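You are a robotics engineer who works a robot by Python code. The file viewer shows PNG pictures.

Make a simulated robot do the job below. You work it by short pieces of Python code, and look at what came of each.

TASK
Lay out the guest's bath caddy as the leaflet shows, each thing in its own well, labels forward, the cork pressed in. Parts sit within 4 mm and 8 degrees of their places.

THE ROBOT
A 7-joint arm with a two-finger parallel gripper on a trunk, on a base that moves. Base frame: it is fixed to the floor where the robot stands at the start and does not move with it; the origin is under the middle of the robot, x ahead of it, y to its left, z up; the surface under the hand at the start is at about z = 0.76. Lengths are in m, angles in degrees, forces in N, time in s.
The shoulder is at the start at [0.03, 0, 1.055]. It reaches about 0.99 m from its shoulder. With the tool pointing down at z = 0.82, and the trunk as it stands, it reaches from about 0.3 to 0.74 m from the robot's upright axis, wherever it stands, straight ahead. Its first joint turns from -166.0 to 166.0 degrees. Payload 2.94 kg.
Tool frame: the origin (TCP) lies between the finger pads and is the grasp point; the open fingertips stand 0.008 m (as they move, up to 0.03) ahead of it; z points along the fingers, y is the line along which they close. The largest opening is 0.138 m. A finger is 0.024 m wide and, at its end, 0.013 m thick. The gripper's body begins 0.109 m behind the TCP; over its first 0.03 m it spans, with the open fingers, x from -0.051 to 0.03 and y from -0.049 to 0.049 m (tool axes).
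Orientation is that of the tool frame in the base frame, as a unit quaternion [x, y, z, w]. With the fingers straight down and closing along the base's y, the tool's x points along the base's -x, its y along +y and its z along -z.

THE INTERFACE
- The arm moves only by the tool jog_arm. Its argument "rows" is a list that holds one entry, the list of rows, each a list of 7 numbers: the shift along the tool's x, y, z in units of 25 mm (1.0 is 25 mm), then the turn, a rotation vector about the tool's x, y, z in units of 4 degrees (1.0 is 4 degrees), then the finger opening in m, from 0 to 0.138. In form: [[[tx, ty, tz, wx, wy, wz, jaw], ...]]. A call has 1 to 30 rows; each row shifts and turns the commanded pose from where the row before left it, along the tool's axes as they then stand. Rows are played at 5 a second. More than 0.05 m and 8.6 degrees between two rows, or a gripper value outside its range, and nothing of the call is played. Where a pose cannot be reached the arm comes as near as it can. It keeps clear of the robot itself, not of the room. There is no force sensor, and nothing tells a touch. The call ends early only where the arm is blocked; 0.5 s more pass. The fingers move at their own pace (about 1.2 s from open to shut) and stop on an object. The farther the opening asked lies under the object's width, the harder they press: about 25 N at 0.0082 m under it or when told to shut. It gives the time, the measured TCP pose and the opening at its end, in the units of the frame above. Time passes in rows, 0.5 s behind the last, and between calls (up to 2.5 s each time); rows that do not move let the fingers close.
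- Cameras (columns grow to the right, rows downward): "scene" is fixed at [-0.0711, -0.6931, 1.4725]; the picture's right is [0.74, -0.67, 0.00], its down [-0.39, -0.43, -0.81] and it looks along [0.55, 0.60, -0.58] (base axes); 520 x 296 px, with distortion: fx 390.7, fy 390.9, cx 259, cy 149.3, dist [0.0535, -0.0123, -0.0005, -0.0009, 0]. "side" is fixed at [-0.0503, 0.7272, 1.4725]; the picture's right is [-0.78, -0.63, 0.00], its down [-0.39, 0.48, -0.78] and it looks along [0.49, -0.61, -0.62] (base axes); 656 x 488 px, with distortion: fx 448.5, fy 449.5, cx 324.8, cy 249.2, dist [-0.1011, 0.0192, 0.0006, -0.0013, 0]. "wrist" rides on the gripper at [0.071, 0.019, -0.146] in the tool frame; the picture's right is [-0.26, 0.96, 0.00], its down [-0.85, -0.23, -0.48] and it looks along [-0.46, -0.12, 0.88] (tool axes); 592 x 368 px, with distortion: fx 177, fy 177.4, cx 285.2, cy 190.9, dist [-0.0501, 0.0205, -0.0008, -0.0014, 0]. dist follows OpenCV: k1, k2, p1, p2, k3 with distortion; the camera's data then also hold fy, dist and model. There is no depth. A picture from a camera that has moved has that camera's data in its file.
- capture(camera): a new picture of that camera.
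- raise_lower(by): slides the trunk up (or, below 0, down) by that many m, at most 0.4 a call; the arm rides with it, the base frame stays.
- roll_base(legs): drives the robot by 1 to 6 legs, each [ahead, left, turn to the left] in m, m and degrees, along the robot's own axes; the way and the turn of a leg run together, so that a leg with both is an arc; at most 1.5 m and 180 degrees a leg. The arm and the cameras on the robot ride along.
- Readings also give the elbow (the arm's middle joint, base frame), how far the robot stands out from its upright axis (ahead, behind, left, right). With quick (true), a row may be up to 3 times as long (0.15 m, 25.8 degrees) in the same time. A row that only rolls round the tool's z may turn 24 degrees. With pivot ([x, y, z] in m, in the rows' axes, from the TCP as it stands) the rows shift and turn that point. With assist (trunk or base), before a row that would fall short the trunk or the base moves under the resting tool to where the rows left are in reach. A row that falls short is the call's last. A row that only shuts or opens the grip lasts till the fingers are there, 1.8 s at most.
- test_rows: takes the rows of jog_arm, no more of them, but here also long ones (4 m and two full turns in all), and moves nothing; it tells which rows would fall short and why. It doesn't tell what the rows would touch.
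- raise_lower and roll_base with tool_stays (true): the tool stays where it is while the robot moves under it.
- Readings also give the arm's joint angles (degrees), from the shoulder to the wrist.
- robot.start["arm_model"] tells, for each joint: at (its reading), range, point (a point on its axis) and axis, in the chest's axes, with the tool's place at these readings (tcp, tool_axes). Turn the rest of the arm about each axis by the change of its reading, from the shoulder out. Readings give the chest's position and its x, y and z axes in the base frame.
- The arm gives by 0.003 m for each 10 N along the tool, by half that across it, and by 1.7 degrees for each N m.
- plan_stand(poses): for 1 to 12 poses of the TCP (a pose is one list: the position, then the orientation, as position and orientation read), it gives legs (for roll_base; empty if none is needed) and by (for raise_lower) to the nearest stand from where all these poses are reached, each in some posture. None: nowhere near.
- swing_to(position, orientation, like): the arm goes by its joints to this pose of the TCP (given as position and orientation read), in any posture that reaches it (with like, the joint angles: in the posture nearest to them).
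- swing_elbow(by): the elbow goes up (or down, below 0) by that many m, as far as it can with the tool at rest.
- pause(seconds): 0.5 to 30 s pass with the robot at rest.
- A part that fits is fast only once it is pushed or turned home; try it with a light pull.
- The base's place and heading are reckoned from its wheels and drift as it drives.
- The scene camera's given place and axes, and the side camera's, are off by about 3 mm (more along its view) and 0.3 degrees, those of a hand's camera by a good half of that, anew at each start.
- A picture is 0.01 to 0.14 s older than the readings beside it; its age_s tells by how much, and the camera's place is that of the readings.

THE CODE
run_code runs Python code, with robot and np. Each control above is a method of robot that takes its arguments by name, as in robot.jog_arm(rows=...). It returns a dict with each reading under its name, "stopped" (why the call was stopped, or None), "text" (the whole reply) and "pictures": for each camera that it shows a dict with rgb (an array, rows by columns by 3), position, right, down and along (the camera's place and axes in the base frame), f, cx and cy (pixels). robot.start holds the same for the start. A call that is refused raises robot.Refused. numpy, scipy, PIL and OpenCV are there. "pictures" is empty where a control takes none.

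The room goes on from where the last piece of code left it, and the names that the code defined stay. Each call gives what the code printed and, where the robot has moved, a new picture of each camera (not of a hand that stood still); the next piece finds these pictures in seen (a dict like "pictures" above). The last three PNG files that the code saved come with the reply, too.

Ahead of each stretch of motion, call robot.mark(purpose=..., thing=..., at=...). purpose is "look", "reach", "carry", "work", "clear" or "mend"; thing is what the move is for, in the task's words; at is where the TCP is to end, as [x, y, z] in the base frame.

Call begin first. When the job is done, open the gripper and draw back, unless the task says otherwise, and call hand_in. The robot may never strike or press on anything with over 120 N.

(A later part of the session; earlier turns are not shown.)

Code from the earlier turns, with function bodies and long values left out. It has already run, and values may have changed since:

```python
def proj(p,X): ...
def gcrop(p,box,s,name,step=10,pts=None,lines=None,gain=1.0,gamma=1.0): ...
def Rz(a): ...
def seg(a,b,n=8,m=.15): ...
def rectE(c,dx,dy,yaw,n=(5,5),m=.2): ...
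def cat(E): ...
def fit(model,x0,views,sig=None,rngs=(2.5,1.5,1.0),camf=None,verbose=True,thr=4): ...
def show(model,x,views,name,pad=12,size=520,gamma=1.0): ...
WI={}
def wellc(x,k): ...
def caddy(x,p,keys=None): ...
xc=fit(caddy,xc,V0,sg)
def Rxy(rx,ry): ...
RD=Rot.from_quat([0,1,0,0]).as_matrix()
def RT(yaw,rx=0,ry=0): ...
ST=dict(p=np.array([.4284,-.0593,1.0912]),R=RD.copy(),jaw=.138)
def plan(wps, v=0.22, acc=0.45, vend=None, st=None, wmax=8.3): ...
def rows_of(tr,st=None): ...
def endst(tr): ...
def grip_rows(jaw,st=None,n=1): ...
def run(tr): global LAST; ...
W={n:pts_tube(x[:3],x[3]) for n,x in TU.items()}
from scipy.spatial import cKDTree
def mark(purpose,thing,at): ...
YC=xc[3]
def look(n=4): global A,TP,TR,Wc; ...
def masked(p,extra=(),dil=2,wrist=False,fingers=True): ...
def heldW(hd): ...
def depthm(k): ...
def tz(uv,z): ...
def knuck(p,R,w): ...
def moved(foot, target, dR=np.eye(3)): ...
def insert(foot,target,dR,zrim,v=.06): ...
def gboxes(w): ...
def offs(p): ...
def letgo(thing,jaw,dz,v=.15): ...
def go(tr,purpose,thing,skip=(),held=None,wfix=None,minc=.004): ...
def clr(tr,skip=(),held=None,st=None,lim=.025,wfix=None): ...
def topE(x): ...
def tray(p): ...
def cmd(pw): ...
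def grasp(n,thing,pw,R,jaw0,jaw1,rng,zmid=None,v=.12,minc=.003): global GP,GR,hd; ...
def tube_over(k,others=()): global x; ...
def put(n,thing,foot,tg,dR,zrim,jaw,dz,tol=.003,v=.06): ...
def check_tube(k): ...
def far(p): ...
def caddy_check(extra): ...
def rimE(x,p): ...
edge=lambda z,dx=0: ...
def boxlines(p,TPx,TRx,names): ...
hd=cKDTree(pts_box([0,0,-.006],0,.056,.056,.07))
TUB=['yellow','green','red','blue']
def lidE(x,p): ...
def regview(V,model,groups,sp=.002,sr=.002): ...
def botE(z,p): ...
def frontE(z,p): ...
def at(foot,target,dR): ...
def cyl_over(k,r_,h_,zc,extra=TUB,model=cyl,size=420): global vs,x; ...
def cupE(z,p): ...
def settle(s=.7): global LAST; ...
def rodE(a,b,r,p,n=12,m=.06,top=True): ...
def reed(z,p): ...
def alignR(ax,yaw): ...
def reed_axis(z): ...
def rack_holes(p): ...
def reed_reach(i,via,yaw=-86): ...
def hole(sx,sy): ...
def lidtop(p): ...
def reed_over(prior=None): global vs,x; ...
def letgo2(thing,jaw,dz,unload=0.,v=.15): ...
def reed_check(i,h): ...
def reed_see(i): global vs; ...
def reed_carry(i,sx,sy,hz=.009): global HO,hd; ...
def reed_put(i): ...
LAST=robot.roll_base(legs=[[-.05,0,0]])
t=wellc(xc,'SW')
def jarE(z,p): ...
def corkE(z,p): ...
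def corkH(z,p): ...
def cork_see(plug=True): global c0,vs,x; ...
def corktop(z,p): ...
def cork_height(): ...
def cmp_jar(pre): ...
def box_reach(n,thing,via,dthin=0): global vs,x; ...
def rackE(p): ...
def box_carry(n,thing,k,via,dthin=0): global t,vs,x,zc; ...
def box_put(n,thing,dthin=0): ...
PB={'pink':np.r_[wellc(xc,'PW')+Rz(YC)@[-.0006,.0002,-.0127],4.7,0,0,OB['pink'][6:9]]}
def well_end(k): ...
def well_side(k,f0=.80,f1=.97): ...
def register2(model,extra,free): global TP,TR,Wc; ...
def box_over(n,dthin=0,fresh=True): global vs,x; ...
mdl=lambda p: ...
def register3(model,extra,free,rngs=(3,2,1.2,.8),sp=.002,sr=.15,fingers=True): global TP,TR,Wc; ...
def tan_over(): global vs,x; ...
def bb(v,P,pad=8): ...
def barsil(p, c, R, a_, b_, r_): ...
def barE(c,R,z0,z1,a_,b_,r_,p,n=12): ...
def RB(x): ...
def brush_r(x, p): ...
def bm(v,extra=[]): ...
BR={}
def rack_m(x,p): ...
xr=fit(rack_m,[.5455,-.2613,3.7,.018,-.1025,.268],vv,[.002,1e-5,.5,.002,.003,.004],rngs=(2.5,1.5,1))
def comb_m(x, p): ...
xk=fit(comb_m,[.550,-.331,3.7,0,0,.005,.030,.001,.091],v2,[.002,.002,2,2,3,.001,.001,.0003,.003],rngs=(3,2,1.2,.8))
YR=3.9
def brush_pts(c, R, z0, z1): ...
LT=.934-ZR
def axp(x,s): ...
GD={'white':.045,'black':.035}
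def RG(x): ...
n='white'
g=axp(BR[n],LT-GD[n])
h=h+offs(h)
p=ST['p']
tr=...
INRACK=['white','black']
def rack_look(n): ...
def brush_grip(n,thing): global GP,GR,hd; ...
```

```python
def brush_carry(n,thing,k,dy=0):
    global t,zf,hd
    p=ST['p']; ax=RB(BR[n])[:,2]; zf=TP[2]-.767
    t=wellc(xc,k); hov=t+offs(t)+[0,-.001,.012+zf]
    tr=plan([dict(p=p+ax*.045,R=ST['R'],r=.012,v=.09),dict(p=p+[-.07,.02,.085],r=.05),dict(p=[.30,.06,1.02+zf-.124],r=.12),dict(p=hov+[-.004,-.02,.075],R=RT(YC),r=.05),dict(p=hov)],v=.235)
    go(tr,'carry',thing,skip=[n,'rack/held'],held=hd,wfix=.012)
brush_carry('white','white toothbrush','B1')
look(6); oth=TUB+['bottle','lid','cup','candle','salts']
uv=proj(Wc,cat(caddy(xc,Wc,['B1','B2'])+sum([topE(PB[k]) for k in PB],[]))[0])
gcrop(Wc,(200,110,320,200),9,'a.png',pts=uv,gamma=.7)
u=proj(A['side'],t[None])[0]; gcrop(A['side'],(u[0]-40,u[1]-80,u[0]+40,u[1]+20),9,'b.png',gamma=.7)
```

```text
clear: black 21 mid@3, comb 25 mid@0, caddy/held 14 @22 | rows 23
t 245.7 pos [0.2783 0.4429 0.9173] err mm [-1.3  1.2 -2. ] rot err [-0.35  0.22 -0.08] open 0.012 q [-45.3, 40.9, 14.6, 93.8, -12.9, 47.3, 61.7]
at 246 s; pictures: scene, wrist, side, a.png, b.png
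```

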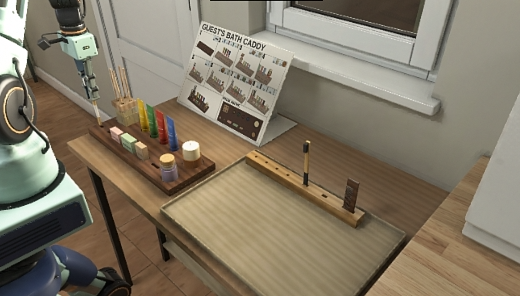

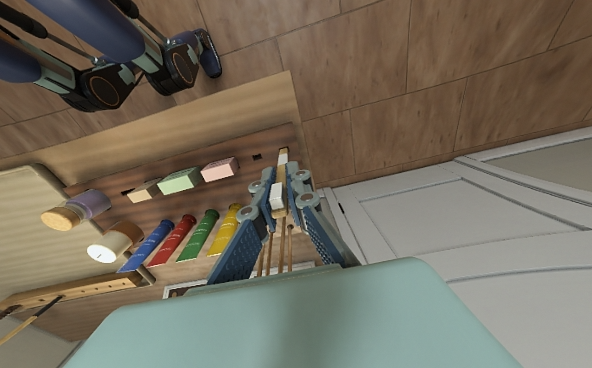

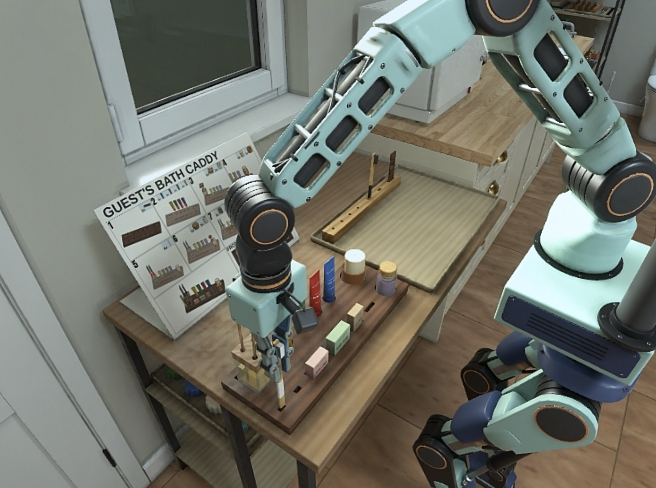

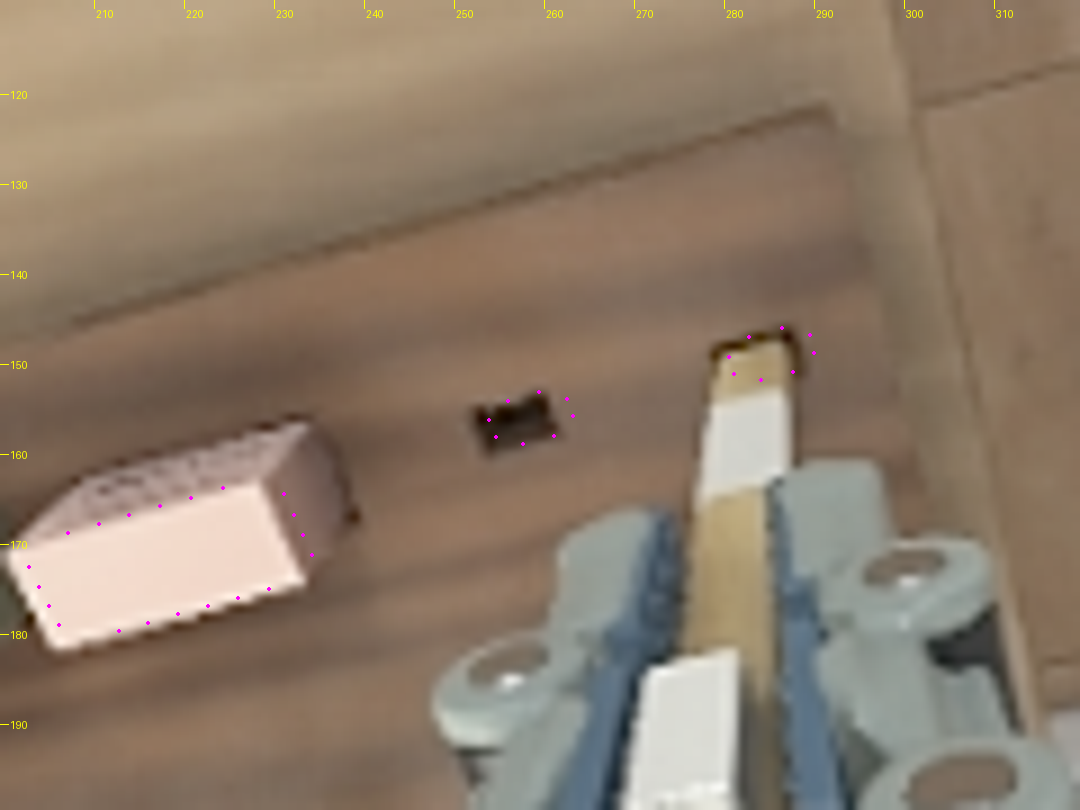

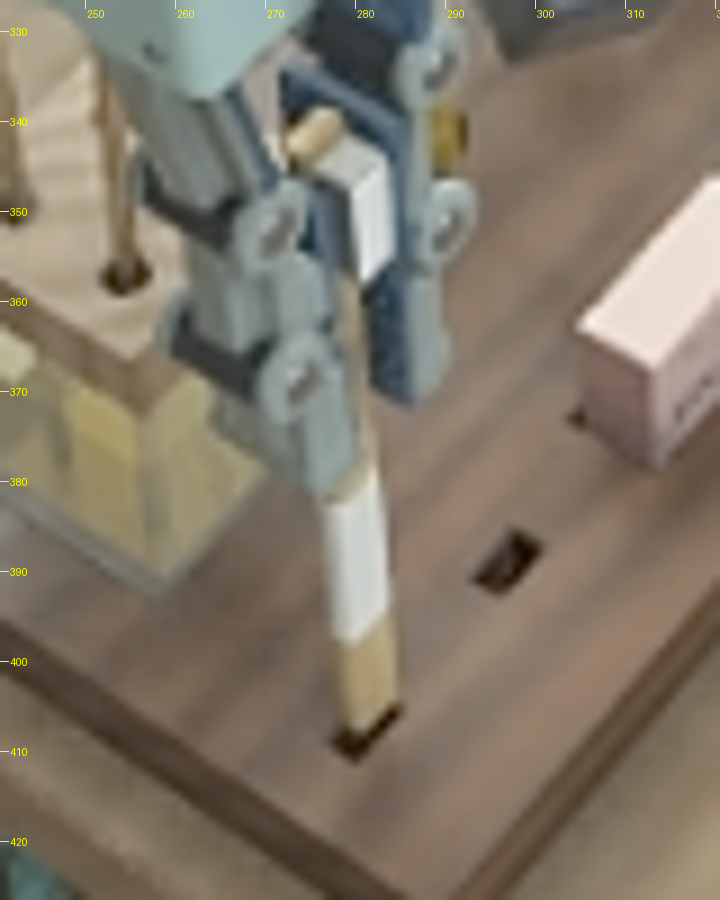

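```python
def cross_edges(c,R,z,a_,b_,p,n=5):
    # the visible edges of a cross-section at height z
    d=R.T@(np.asarray(p['position'])-c); sx,sy=np.sign(d[0]),np.sign(d[1]); E=[]
    E.append(seg(c+R@[sx*a_,-b_,z],c+R@[sx*a_,b_,z],n,.22))
    if abs(d[1])>.08: E.append(seg(c+R@[-a_,sy*b_,z],c+R@[a_,sy*b_,z],2,.35))
    return E
def brush_h(x,p): # foot xyz, yaw, rx, ry, thick, width, band lo, band hi
    c=np.array(x[:3]); R=Rxy(x[4],x[5])@Rz(x[3]); a_,b_=x[6]/2,x[7]/2
    E=barE(c,R,.006,x[8]-.002,a_,b_,.001,p,4)+barE(c,R,x[8]+.002,x[9]-.002,a_,b_,.001,p,8)+barE(c,R,x[9]+.003,.095,a_,b_,.001,p,6)
    E+=cross_edges(c,R,0.0003,a_,b_,p)+cross_edges(c,R,x[8],a_,b_,p)+cross_edges(c,R,x[9],a_,b_,p)
    return E
def cad_reg(extra):
    register3(lambda p:caddy(xc,p,['B2','CS'])+sum([topE(PB[k]) for k in PB],[])+cad_edges(),extra,[],rngs=(3,2,1.2,.8))
def cad_edges(): return []
cad_reg([heldW(hd)])
# local correction of the side camera on the wells close by
def side_local(model,extra):
    base=masked(A['side'],extra,1)
    def cf(x,i):
        q=dict(base); q['position']=np.asarray(base['position'])+x[0]*np.asarray(base['right'])+x[1]*np.asarray(base['down']); return q
    z=fit(lambda x,p:model(p),np.zeros(2),[base],[.002,.002],camf=cf,rngs=(1.5,1,.8)); print(' side shift',(z*1e3).round(2)); return cf(z,0)
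Sd=side_local(lambda p:caddy(xc,p,['B2'])+topE(PB['pink']),[heldW(hd)])
vs=[masked(A['scene'],[],1),masked(Sd,[],0),masked(Wc,[],0,wrist=True)]
c0=TP+TR@[0,0,zf]
x=fit(brush_h,[*c0,YC,0,0,.0058,.0116,.023,.060],vs,[.003,.0015,.004,1.5,.5,1.5,.0003,.0003,.003,.003],rngs=(2.5,1.5,1,.8))
print('foot-well',((x[:3]-t)@Rz(YC)*1e3).round(1),x[3:6].round(2),(x[6:]*1e3).round(1),'expected',((c0-t)@Rz(YC)*1e3).round(1),(fit.sd[:3]*1e3).round(2))
show(lambda x,p:brush_h(x,p)+caddy(xc,p,['B1']),x,vs,'a.png',size=600,pad=5)
```

```text
view 0 n 83 / 84 med|d| 0.13;
 shift mm [-0.8  2.9  0.3] deg [ 0.04 -0.05  0.02] | cmd - world [ 3.1 -0.1  0.2] rot [ 0.32 -0.17  0.09]
 view 0 n 28 / 28 med|d| 0.06;
 side shift [ 0.09 -0.03]
 view 0 n 49 / 57 med|d| 0.15; view 1 n 48 / 57 med|d| 0.16; view 2 n 40 / 51 med|d| 0.15;
foot-well [-2.4  0.2  9.3] [ 5.78  0.14 -0.68] [ 5.5 11.5 30.3 55.6] expected [-2.3 -0.2 10.7] [0.24 0.19 0.51]
at 246 s; pictures: a.png
```

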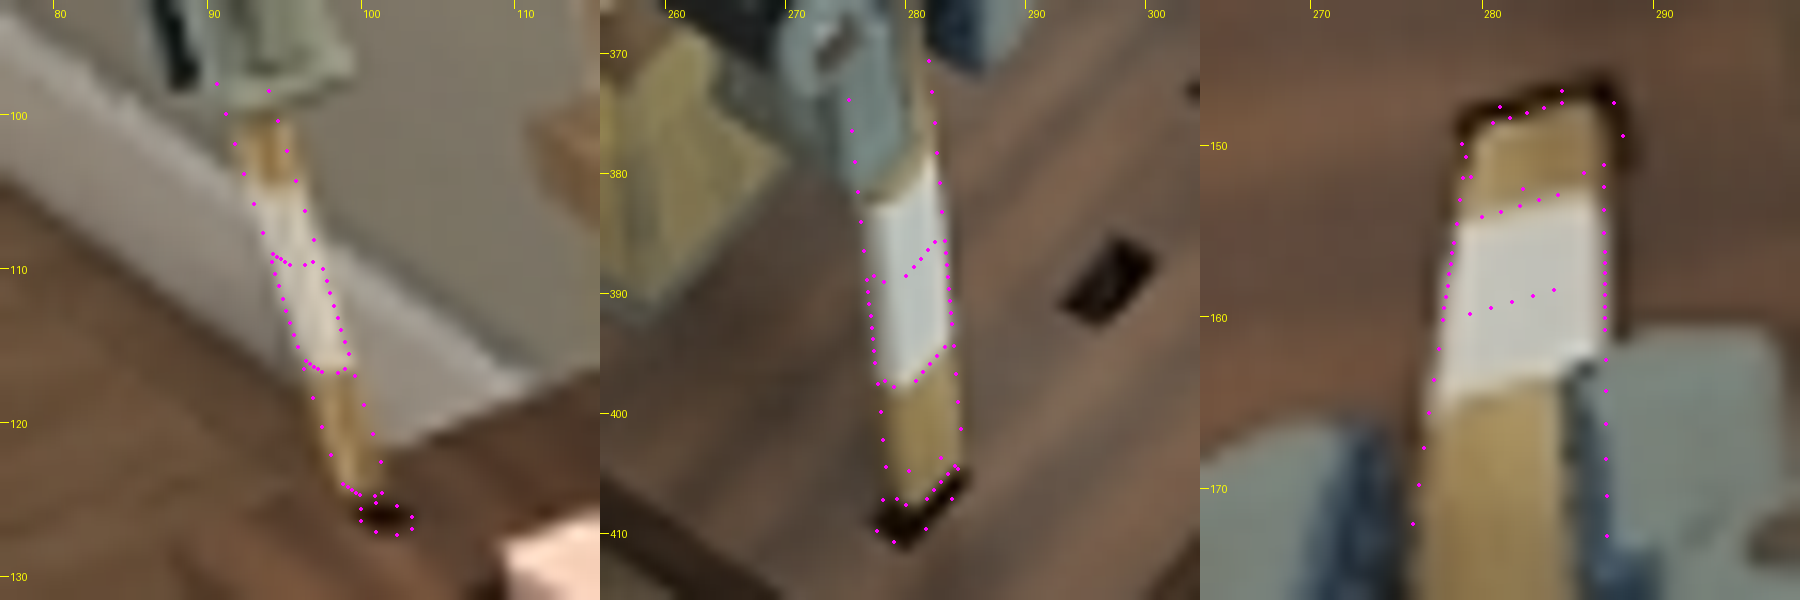

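```python
x=fit(brush_h,[*x[:3],YC,0,-.5,.0056,.0116,.030,.071],vs,[.003,.0015,.004,1.5,.5,1.5,.0003,.0003,.003,.003],rngs=(2,1.5,1,.8))
print('foot-well',((x[:3]-t)@Rz(YC)*1e3).round(1),x[3:6].round(2),(x[6:]*1e3).round(1),'expected',((c0-t)@Rz(YC)*1e3).round(1),(fit.sd[:3]*1e3).round(2))
print('foot in tool',((x[:3]-TP)@TR*1e3).round(1))
show(lambda x,p:brush_h(x,p)+caddy(xc,p,['B1']),x,vs,'a.png',size=600,pad=5)
gcrop(Wc,(245,138,295,165),24,'b.png',pts=proj(Wc,cat(sum([rectE(wellc(xc,k),xc[WI[k]+2],xc[WI[k]+3],xc[3],n=(6,10),m=.01) for k in ['B1','B2']],[]))[0]))
```

```text
view 0 n 48 / 57 med|d| 0.16; view 1 n 45 / 57 med|d| 0.13; view 2 n 40 / 51 med|d| 0.11;
foot-well [-2.5  0.2  9.4] [ 5.6   0.14 -0.5 ] [ 5.5 11.5 30.3 73.9] expected [-2.3 -0.2 10.7] [0.22 0.19 0.49]
foot in tool [  0.3   0.4 124.9]
at 246 s; pictures: a.png, b.png
```

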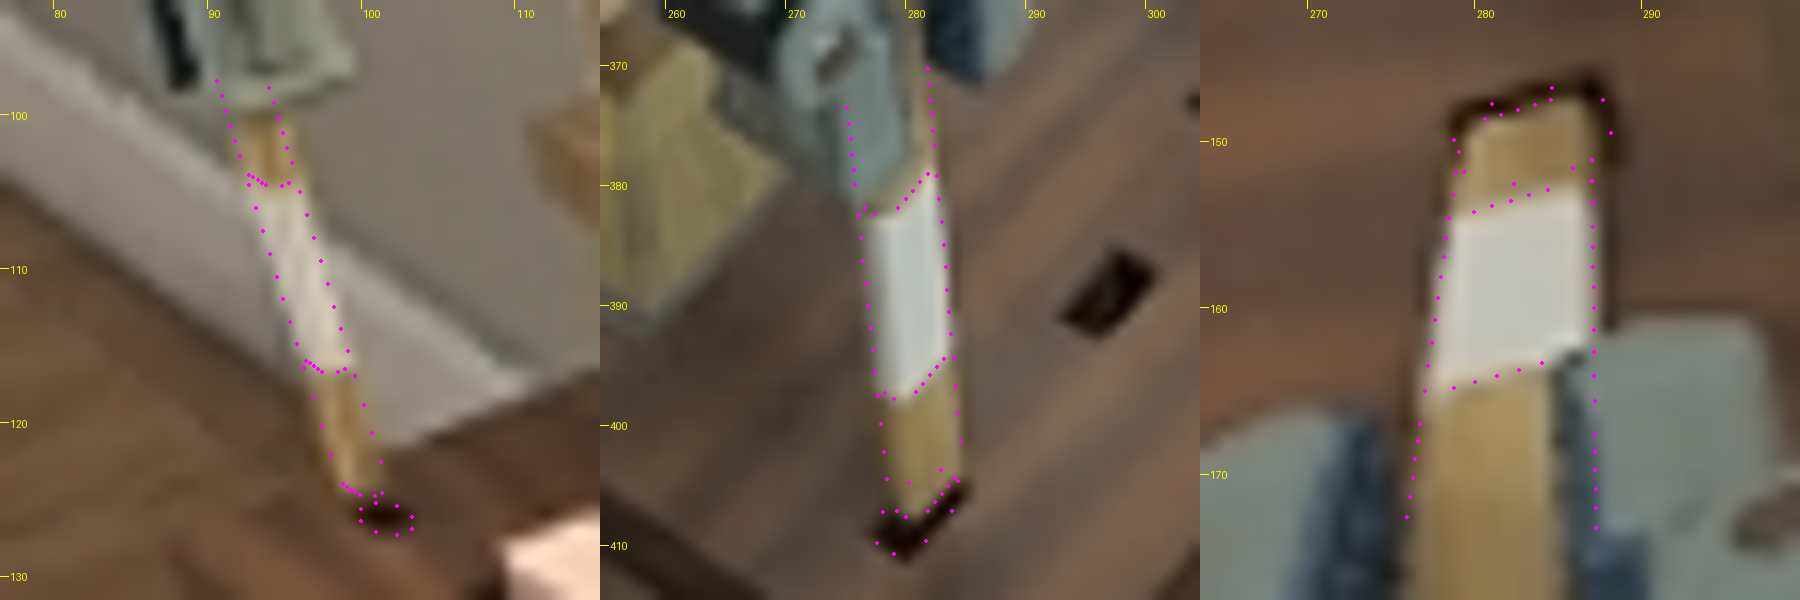

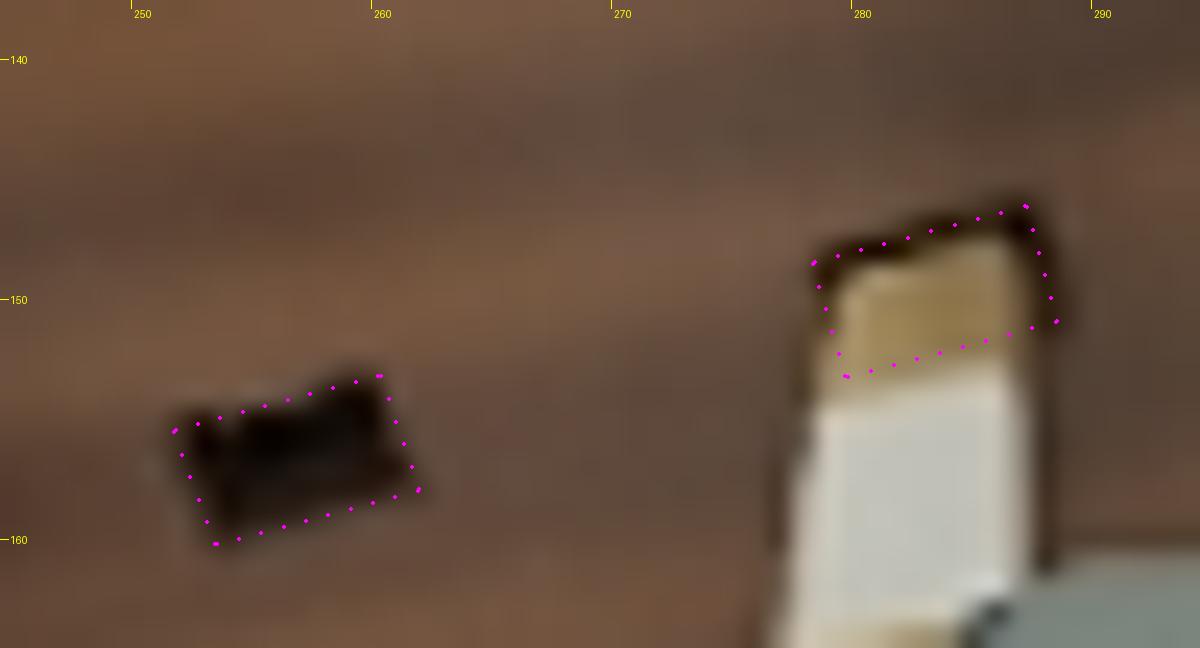

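```python
FT=(x[:3]-TP)@TR; DIM=x[6:].copy(); XB=x.copy()
def brush_meas(k,others=['B2'],sig=[.0008,.0006,.001]):
    global x,vs
    look(6); register3(lambda p:caddy(xc,p,others+['CS'])+sum([topE(PB[q]) for q in PB],[]),[heldW(hd)]+[W[q] for q in DONEB],[],rngs=(3,2,1.2,.8))
    Sd=side_local(lambda p:(caddy(xc,p,others) if others else [])+topE(PB['pink'])+topE(PB['mint']),[heldW(hd)]+[W[q] for q in DONEB])
    ex=[W[q] for q in DONEB]
    vs=[masked(A['scene'],[],1),masked(Sd,ex,0),masked(Wc,[],0,wrist=True)]
    c0=TP+TR@FT
    x=fit(brush_h,[*c0,YC,0,0,*DIM],vs,[*sig,1.5,.5,1.,.0001,.0001,.0005,.0005],rngs=(1.5,1,.8))
    print('foot-well',((x[:3]-t)@Rz(YC)*1e3).round(1),x[3:6].round(2),(x[6:]*1e3).round(1),'expected',((c0-t)@Rz(YC)*1e3).round(1),(fit.sd[:3]*1e3).round(2))
    show(lambda x,p:brush_h(x,p)+caddy(xc,p,[k]),x,vs,'a.png',size=600,pad=5)
DONEB=[]
p1,R1=moved(x[:3],t+Rz(YC)@[-.0005,0,.003],Rz(-.7)@Rxy(0,.3)); mark('carry','white toothbrush',p1-[0,0,.018]); run(plan([dict(p=p1,R=R1)],v=.03,acc=.2))
brush_meas('B1')
```

```text
t 246.4 pos [0.282  0.4416 0.9118] err mm [-0.3 -0.1 -1.1] rot err [-0.24 -0.08  0.04] open 0.012 q [-45.3, 41.6, 14.3, 93.4, -12.9, 46.9, 61.8]
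 view 0 n 79 / 84 med|d| 0.17;
 shift mm [-1.1  4.3  0.5] deg [-0.01 -0.04  0.02] | cmd - world [ 2.4 -0.5 -0.8] rot [ 0.31  0.08 -0.09]
 view 0 n 46 / 48 med|d| 0.11;
 side shift [ 0.32 -0.17]
 view 0 n 43 / 57 med|d| 0.15; view 1 n 44 / 57 med|d| 0.13; view 2 n 40 / 51 med|d| 0.10;
foot-well [0.6 0.3 4.2] [ 5.01  0.16 -0.42] [ 5.5 11.5 30.4 73.8] expected [0.7 0.3 4. ] [0.18 0.18 0.36]
at 246 s; pictures: scene, wrist, side, a.png
```

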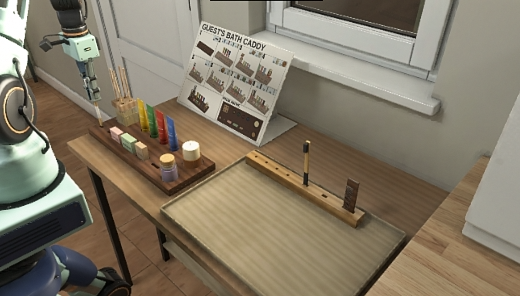

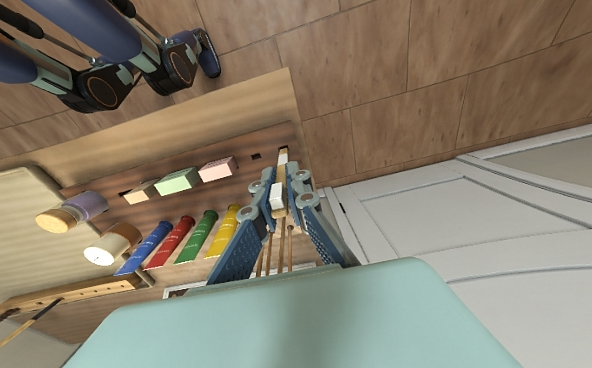

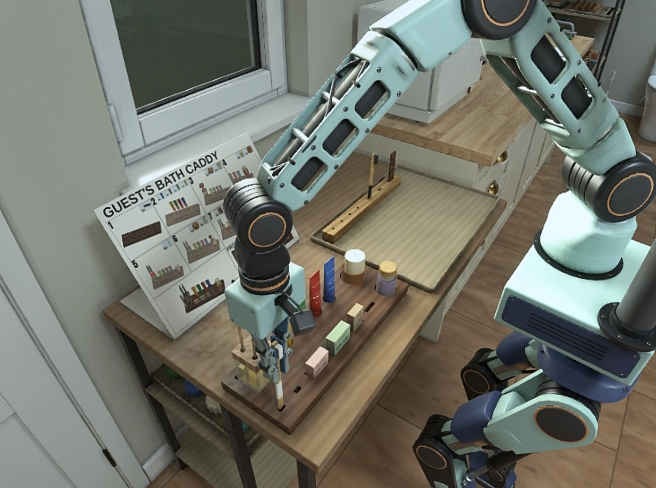

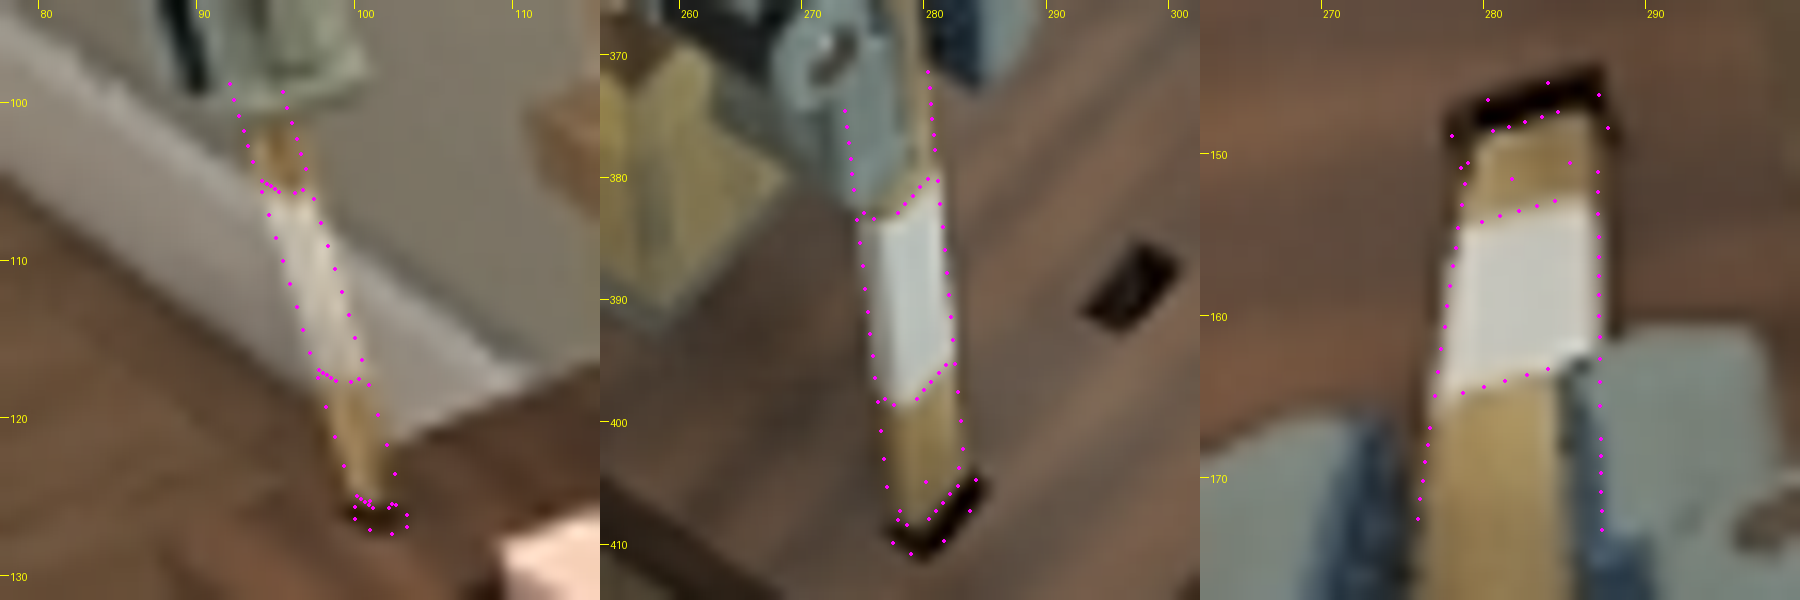

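```python
def brush_down(thing,depth=.0142):
    e0=LAST['position'][2]-ST['p'][2]
    p1,R1=moved(x[:3],np.r_[(t+Rz(YC)@[-.0002,0,0])[:2],x[2]-.001]); p2,_=moved(x[:3],t+Rz(YC)@[-.0002,0,-.004]); p3,_=moved(x[:3],t+Rz(YC)@[-.0010,0,-depth])
    mark('carry',thing,p3); tr=[(p1,R1,ST['jaw'])]; tr+=plan([dict(p=p2,r=.002),dict(p=p3)],st=endst(tr),v=.035,acc=.2); r=run(tr)
    print('z lag',round((r['position'][2]-ST['p'][2]-e0)*1e3,1))
def brush_in(x,p):
    c=np.array(x[:3]); R=Rxy(x[4],x[5])@Rz(x[3]); a_,b_=x[6]/2,x[7]/2
    E=barE(c,R,.018,x[8]-.002,a_,b_,.001,p,3)+barE(c,R,x[8]+.002,x[9]-.002,a_,b_,.001,p,8)+barE(c,R,x[9]+.003,.125,a_,b_,.001,p,10)
    return E+cross_edges(c,R,x[8],a_,b_,p)+cross_edges(c,R,x[9],a_,b_,p)
def brush_chk(k,others,held=True,x0=None):
    global x,vs
    ex=[W[q] for q in DONEB]+([heldW(hd)] if held else [])
    look(6); register3(lambda p:caddy(xc,p,others+['CS'])+sum([topE(PB[q]) for q in PB],[]),ex,[],rngs=(3,2,1.2,.8))
    vs=[masked(A['scene'],[],1),masked(A['side'],[],0),masked(Wc,[],0,wrist=True)]
    c0=TP+TR@FT if held else x0[:3]
    x=fit(brush_in,[*c0,YC,0,0 if held else x0[5],*DIM],vs,[.001,.001,.003,2,1,2.,.0001,.0001,.0001,.0001],rngs=(2.5,1.5,1,.8))
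    print('foot-well',((x[:3]-t)@Rz(YC)*1e3).round(1),x[3:6].round(2),'expected',((c0-t)@Rz(YC)*1e3).round(1),(fit.sd[:3]*1e3).round(2))
    show(lambda x,p:brush_in(x,p)+caddy(xc,p,[k]),x,vs,'a.png',size=600,pad=5)
brush_down('white toothbrush'); brush_chk('B1',['B2'])
```

```text
t 247.4 pos [0.2795 0.4415 0.8954] err mm [-1.2  0.3  0.9] rot err [-0.24 -0.19  0.04] open 0.012 q [-45.6, 43.1, 13.9, 93.8, -13.3, 45.0, 62.1]
z lag 2.0
 view 0 n 83 / 84 med|d| 0.15;
 shift mm [ 0.5  3.3 -0.2] deg [ 0.01 -0.03  0.01] | cmd - world [ 1.6 -0.6 -3.3] rot [ 0.2   0.17 -0.1 ]
 view 0 n 34 / 56 med|d| 0.14; view 1 n 38 / 56 med|d| 0.22; view 2 n 32 / 52 med|d| 0.14;
foot-well [ -0.8  -0.4 -12.3] [ 5.95 -0.21  0.03] expected [  0.1   0.2 -11.9] [0.26 0.24 0.36]
at 247 s; pictures: scene, wrist, side, a.png
```

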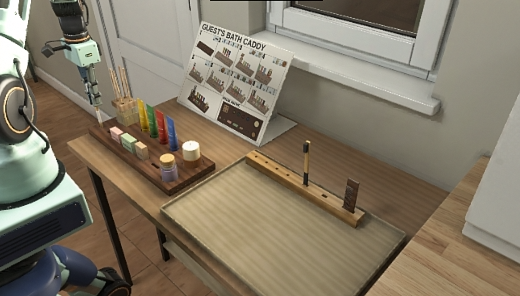

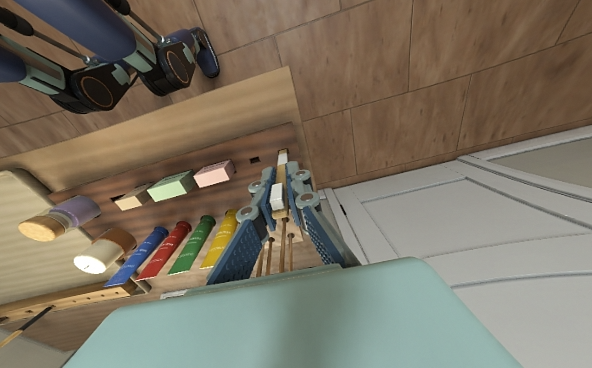

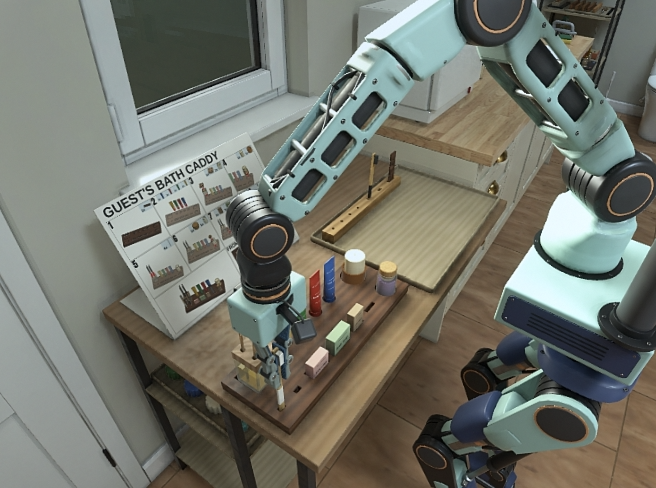

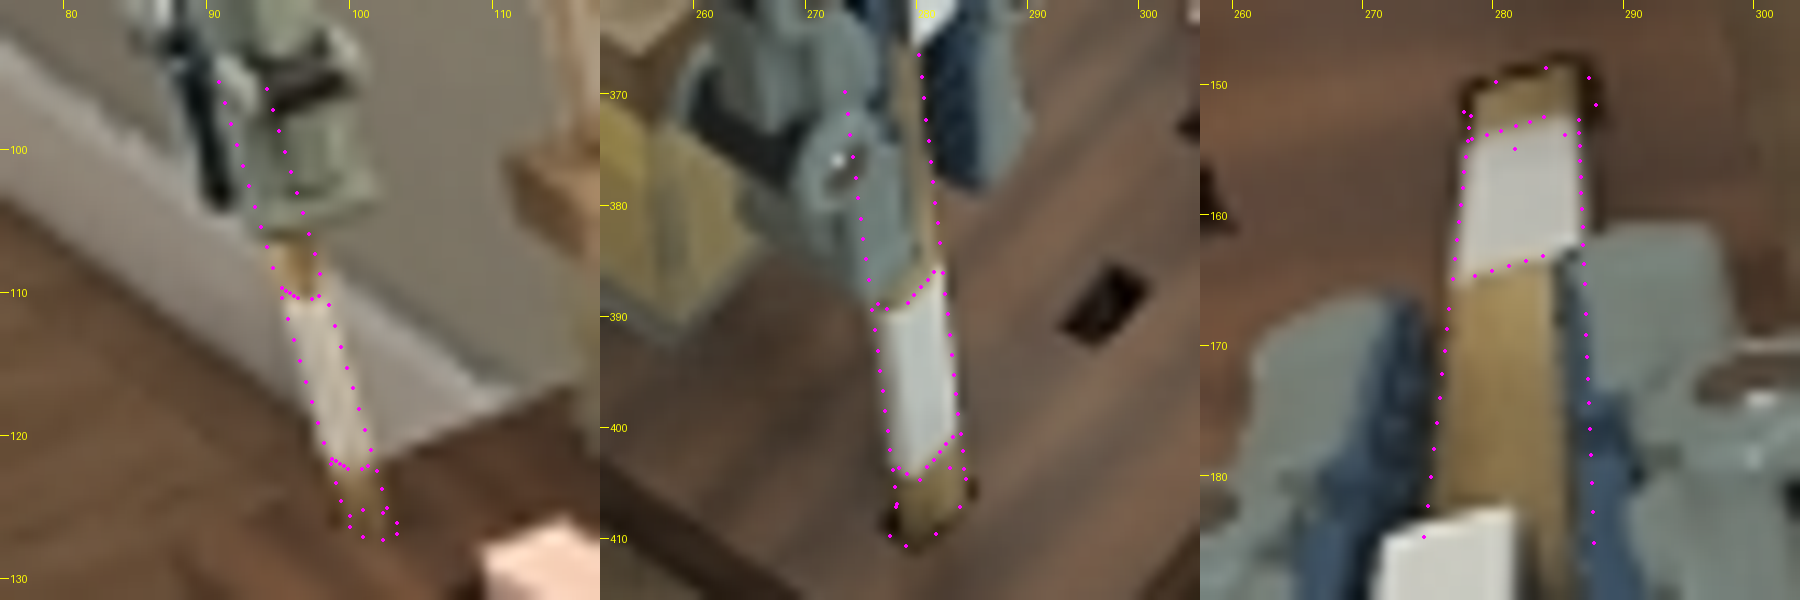

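```python
def brush_release(n,thing,dz,jaw=.024):
    p=ST['p']-[0,0,dz]; mark('carry',thing,p); run([(p,ST['R'],ST['jaw'])]) if False else None
    return [(p,ST['R'],ST['jaw']),(p,ST['R'],jaw)]
n='black'; g=axp(BR[n],LT-GD[n]); h=g+Rz(YR)@[-.038,0,.004]; h=h+offs(h)+[-.001,-.0015,0]
W['white']=brush_pts(t+[0,0,-.014],Rxy(0,-1)@Rz(YC),0,.168)
t0=brush_release('white','white toothbrush',.002); p=t0[-1][0]
t1=plan([dict(p=p+Rz(YC)@[-.042,0,.035])],st=endst(t0),v=.12)
tr=plan([dict(p=p+Rz(YC)@[-.048,0,.040],r=.018,v=.12),dict(p=[.285,.16,.965],r=.12),dict(p=h+[-.065,.01,.014],R=RG(BR[n]),jaw=.030,r=.06),dict(p=h)],st=endst(t0),v=.235)
print(clr(t0+tr)); print(robot.test_rows(rows=[rows_of(t0+tr)[:30]])['text'])
for q in tr[:8]: print(((q[0]-p)*1e3).round(0))
```

```text
clear: white 0 tip@0, black 15 mid@21 | rows 22
0.0
every row is in reach
[-8. -1.  7.]
[-26.  -2.  22.]
[-43.  -7.  37.]
[-42. -37.  44.]
[-33. -82.  49.]
[ -25. -128.   55.]
[ -16. -173.   60.]
[  -6. -219.   64.]
at 247 s; pictures: scene, wrist, side
```

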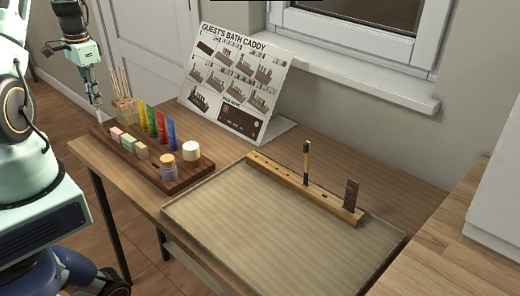

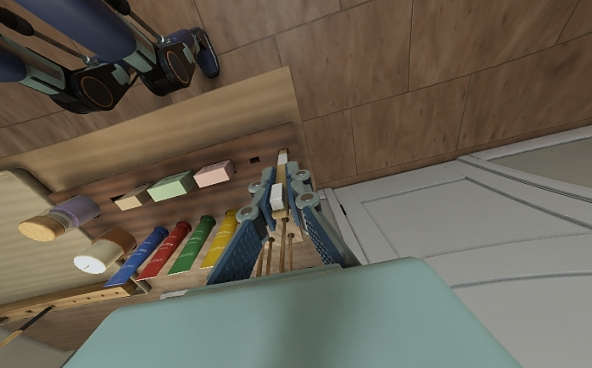

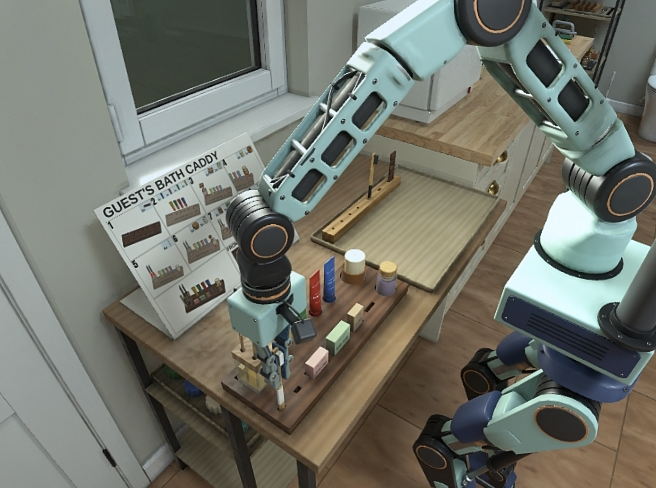

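```python
def brush_release(n,thing,dz,jaw=.024,up=.082):
    p=ST['p']-[0,0,dz]; t0=([(p,ST['R'],ST['jaw'])] if dz>0 else [])+[(p,ST['R'],jaw)]
    t1=plan([dict(p=p+Rz(YC)@[-.030,0,up])],st=endst(t0),v=.16)
    mark('clear',thing,t1[-1][0]); run(t0+t1)
brush_release('white','white toothbrush',.002)
x0=x.copy(); x0[2]=t[2]-.014; x0[5]=-1.5
brush_chk('B1',['B2'],held=False,x0=x0)
```

```text
t 249.5 pos [0.2503 0.4406 0.975 ] err mm [-0.5  1.5  0.5] rot err [-0.13  0.27  0.27] open 0.0241 q [-46.3, 33.4, 15.9, 96.0, -10.4, 52.6, 62.9]
 view 0 n 82 / 84 med|d| 0.14;
 shift mm [-0.7  3.2  1.5] deg [ 0.11  0.03 -0.08] | cmd - world [ 2.2 -0.3 -3.5] rot [ 0.11 -0.31 -0.12]
 view 0 n 45 / 56 med|d| 0.35; view 1 n 35 / 56 med|d| 0.32; view 2 n 30 / 52 med|d| 0.24;
foot-well [ -3.6  -0.6 -11.6] [ 5.1  -0.19 -0.44] expected [ -0.8  -0.4 -14. ] [0.29 0.27 0.47]
at 249 s; pictures: scene, wrist, side, a.png
```

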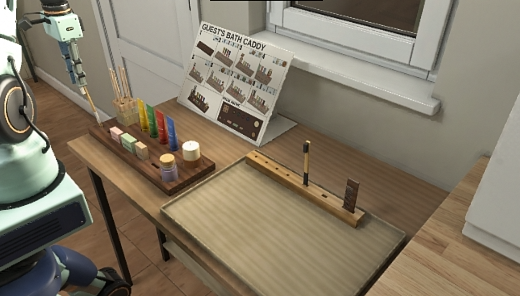

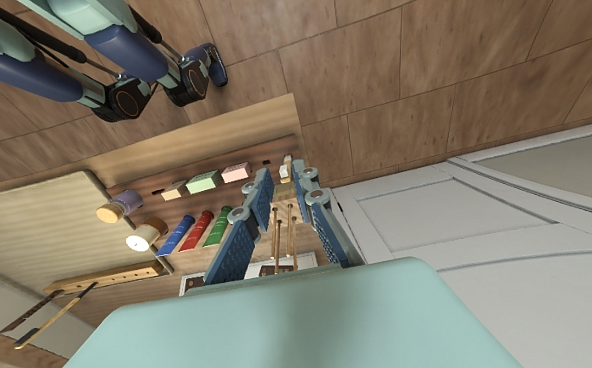

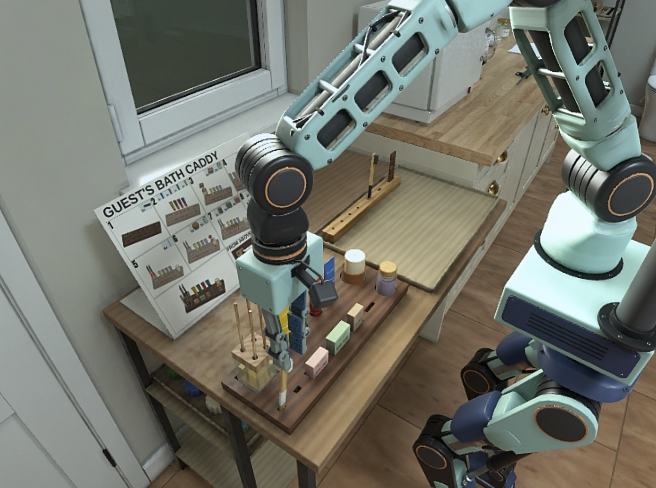

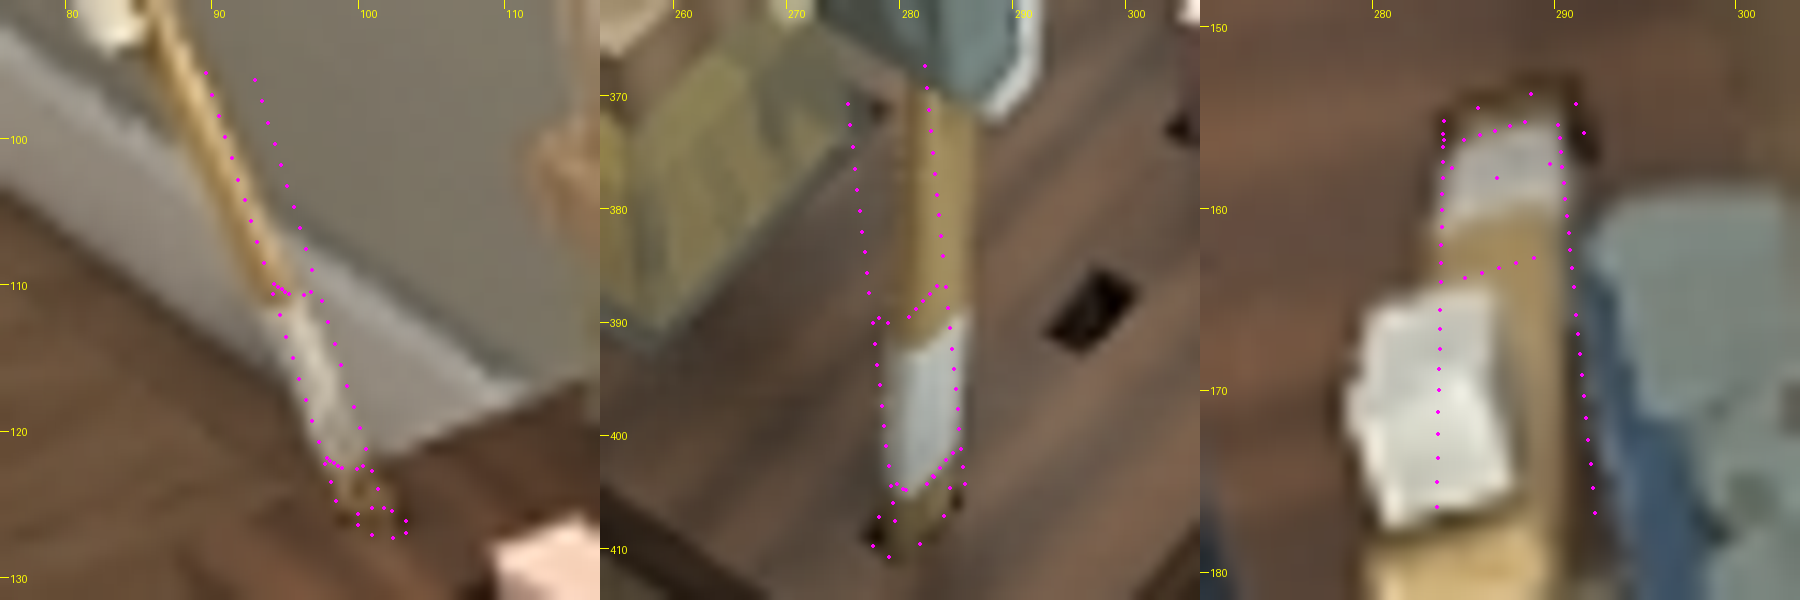

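```python
def brush_fit(x0,vs,k):
    x=fit(brush_in,[*x0[:6],*DIM],vs,[.002,.001,.003,2,1.5,3.,.0001,.0001,.0001,.0001],rngs=(2.5,1.5,1,.8))
    print('foot-well',((x[:3]-t)@Rz(YC)*1e3).round(1),x[3:6].round(2),(fit.sd[:6]*[1e3,1e3,1e3,1,1,1]).round(2))
    show(lambda x,p:brush_in(x,p)+caddy(xc,p,[k]),x,vs,'a.png',size=600,pad=12); return x
x=brush_fit([*(t+[0,0,-.014]),YC,0,-6.5],vs,'B1')
gcrop(A['scene'],(60,60,130,140),10,'b.png',gamma=.8)
gcrop(Wc,(255,140,315,200),14,'c.png',gamma=.8)
```

```text
view 0 n 51 / 56 med|d| 0.15; view 1 n 48 / 56 med|d| 0.13; view 2 n 36 / 52 med|d| 0.15;
foot-well [  0.   -0.1 -12.5] [ 5.46  0.2  -6.44] [0.27 0.28 0.4  1.27 0.25 0.2 ]
at 249 s; pictures: a.png, b.png, c.png
```

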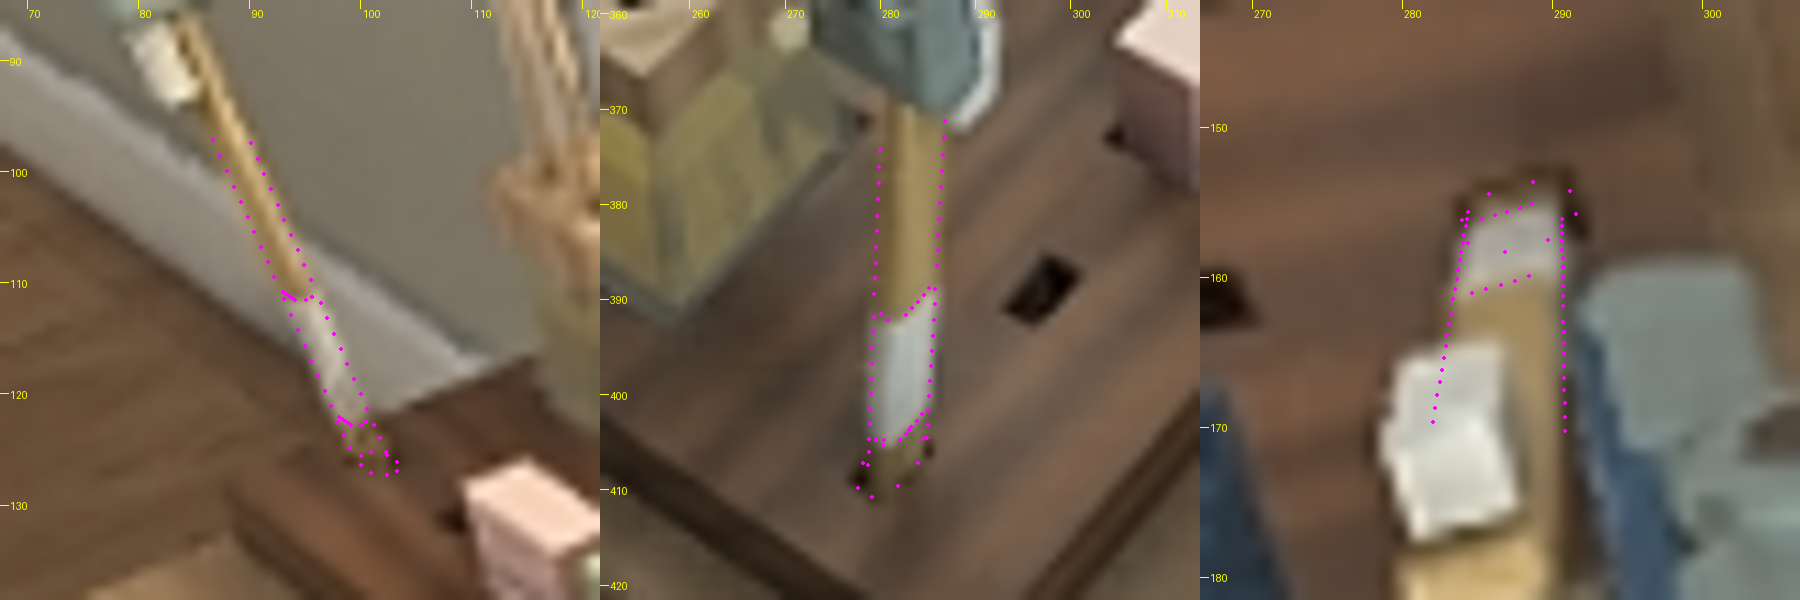

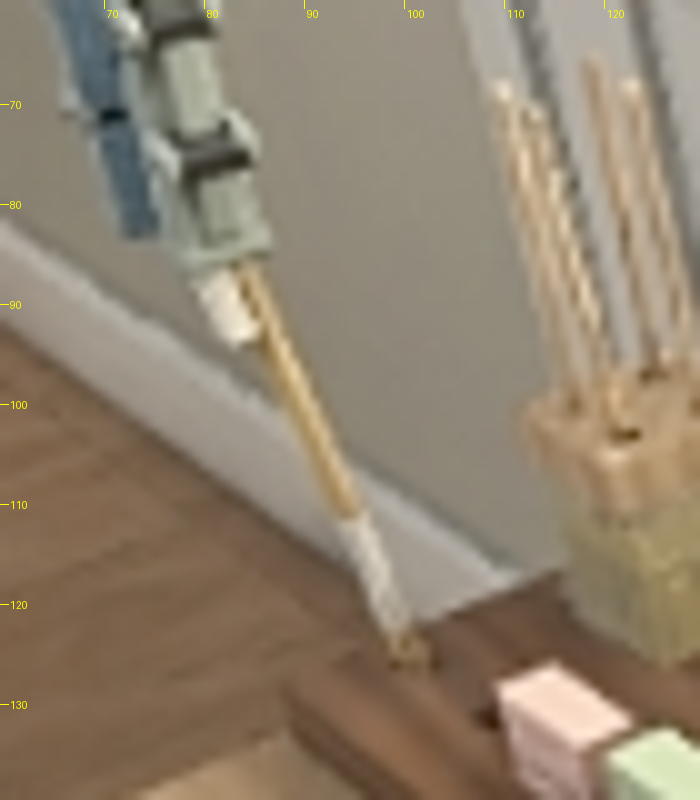

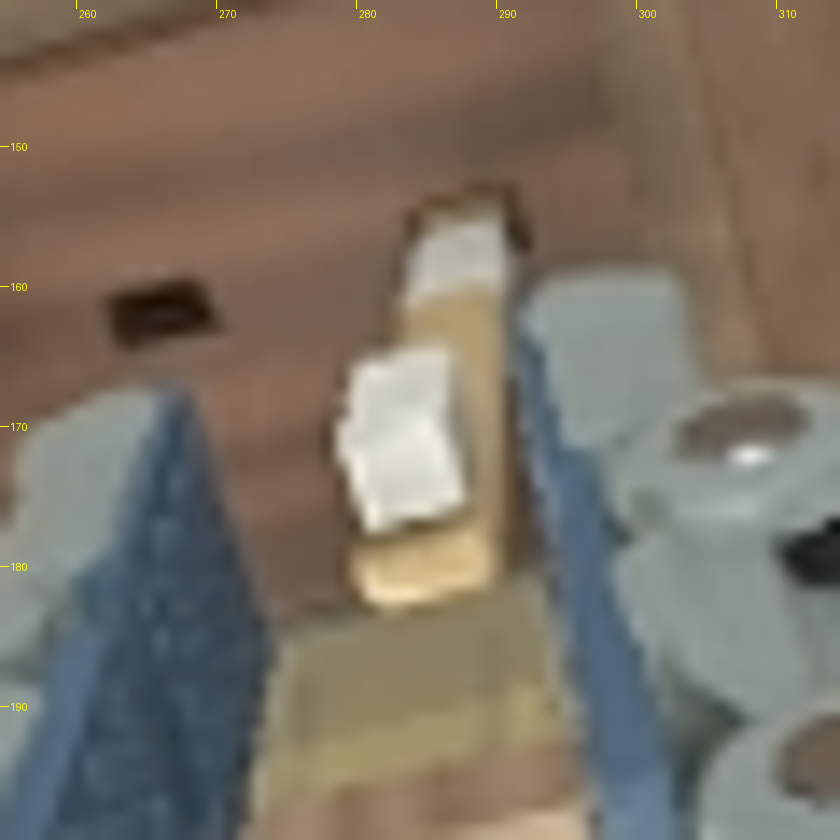

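```python
xw=x.copy(); Rb=Rxy(xw[4],xw[5])@Rz(YC); g=xw[:3]+Rb[:,2]*.125
print(((g-TP)@Rz(YC)*1e3).round(1))
W['white']=brush_pts(xw[:3],Rb,0,.168)
gp=g+np.array([.002,-.0004,-.0025])
tr=plan([dict(p=gp+Rb[:,2]*.045,r=.02,R=Rb@RD),dict(p=gp)],v=.14)
print(clr(tr))
mark('mend','white toothbrush',gp); r=run(tr+grip_rows(.003,endst(tr)))
assert .007<r['opening']<.0135
hd=cKDTree((W['white']-g)@(Rb@RD))
look(6); register3(lambda p:caddy(xc,p,['B2','CS'])+sum([topE(PB[q]) for q in PB],[]),[heldW(hd)],[],rngs=(3,2,1.2,.8))
vs=[masked(A['scene'],[],1),masked(A['side'],[],0),masked(Wc,[],0,wrist=True)]
x=brush_fit(xw,vs,'B1'); FT=(x[:3]-TP)@TR; print(FT)
```

```text
[ 15.9   0.5 -81.5]
clear: white 4 tip@0 | rows 5
0.0038143142099433163
t 251.6 pos [0.267  0.4398 0.8932] err mm [ 0.6 -0.8 -0.8] rot err [-0.11  0.48  0.03] open 0.012 q [-51.9, 40.1, 9.9, 100.0, -18.6, 38.7, 69.8]
 view 0 n 82 / 84 med|d| 0.15;
 shift mm [-1.1  4.1 -0.2] deg [ 0.05 -0.01  0.04] | cmd - world [ 1.5  0.3 -1.1] rot [ 0.09 -0.39 -0.11]
 view 0 n 36 / 56 med|d| 0.20; view 1 n 16 / 56 med|d| 0.08; view 2 n 30 / 52 med|d| 0.09;
foot-well [  0.1  -0.1 -11.6] [ 5.8   0.99 -6.69] [0.29 0.28 0.42 1.48 0.35 0.3 ]
[-0.00079945  0.00086451  0.12263818]
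at 252 s; pictures: scene, wrist, side, a.png
```

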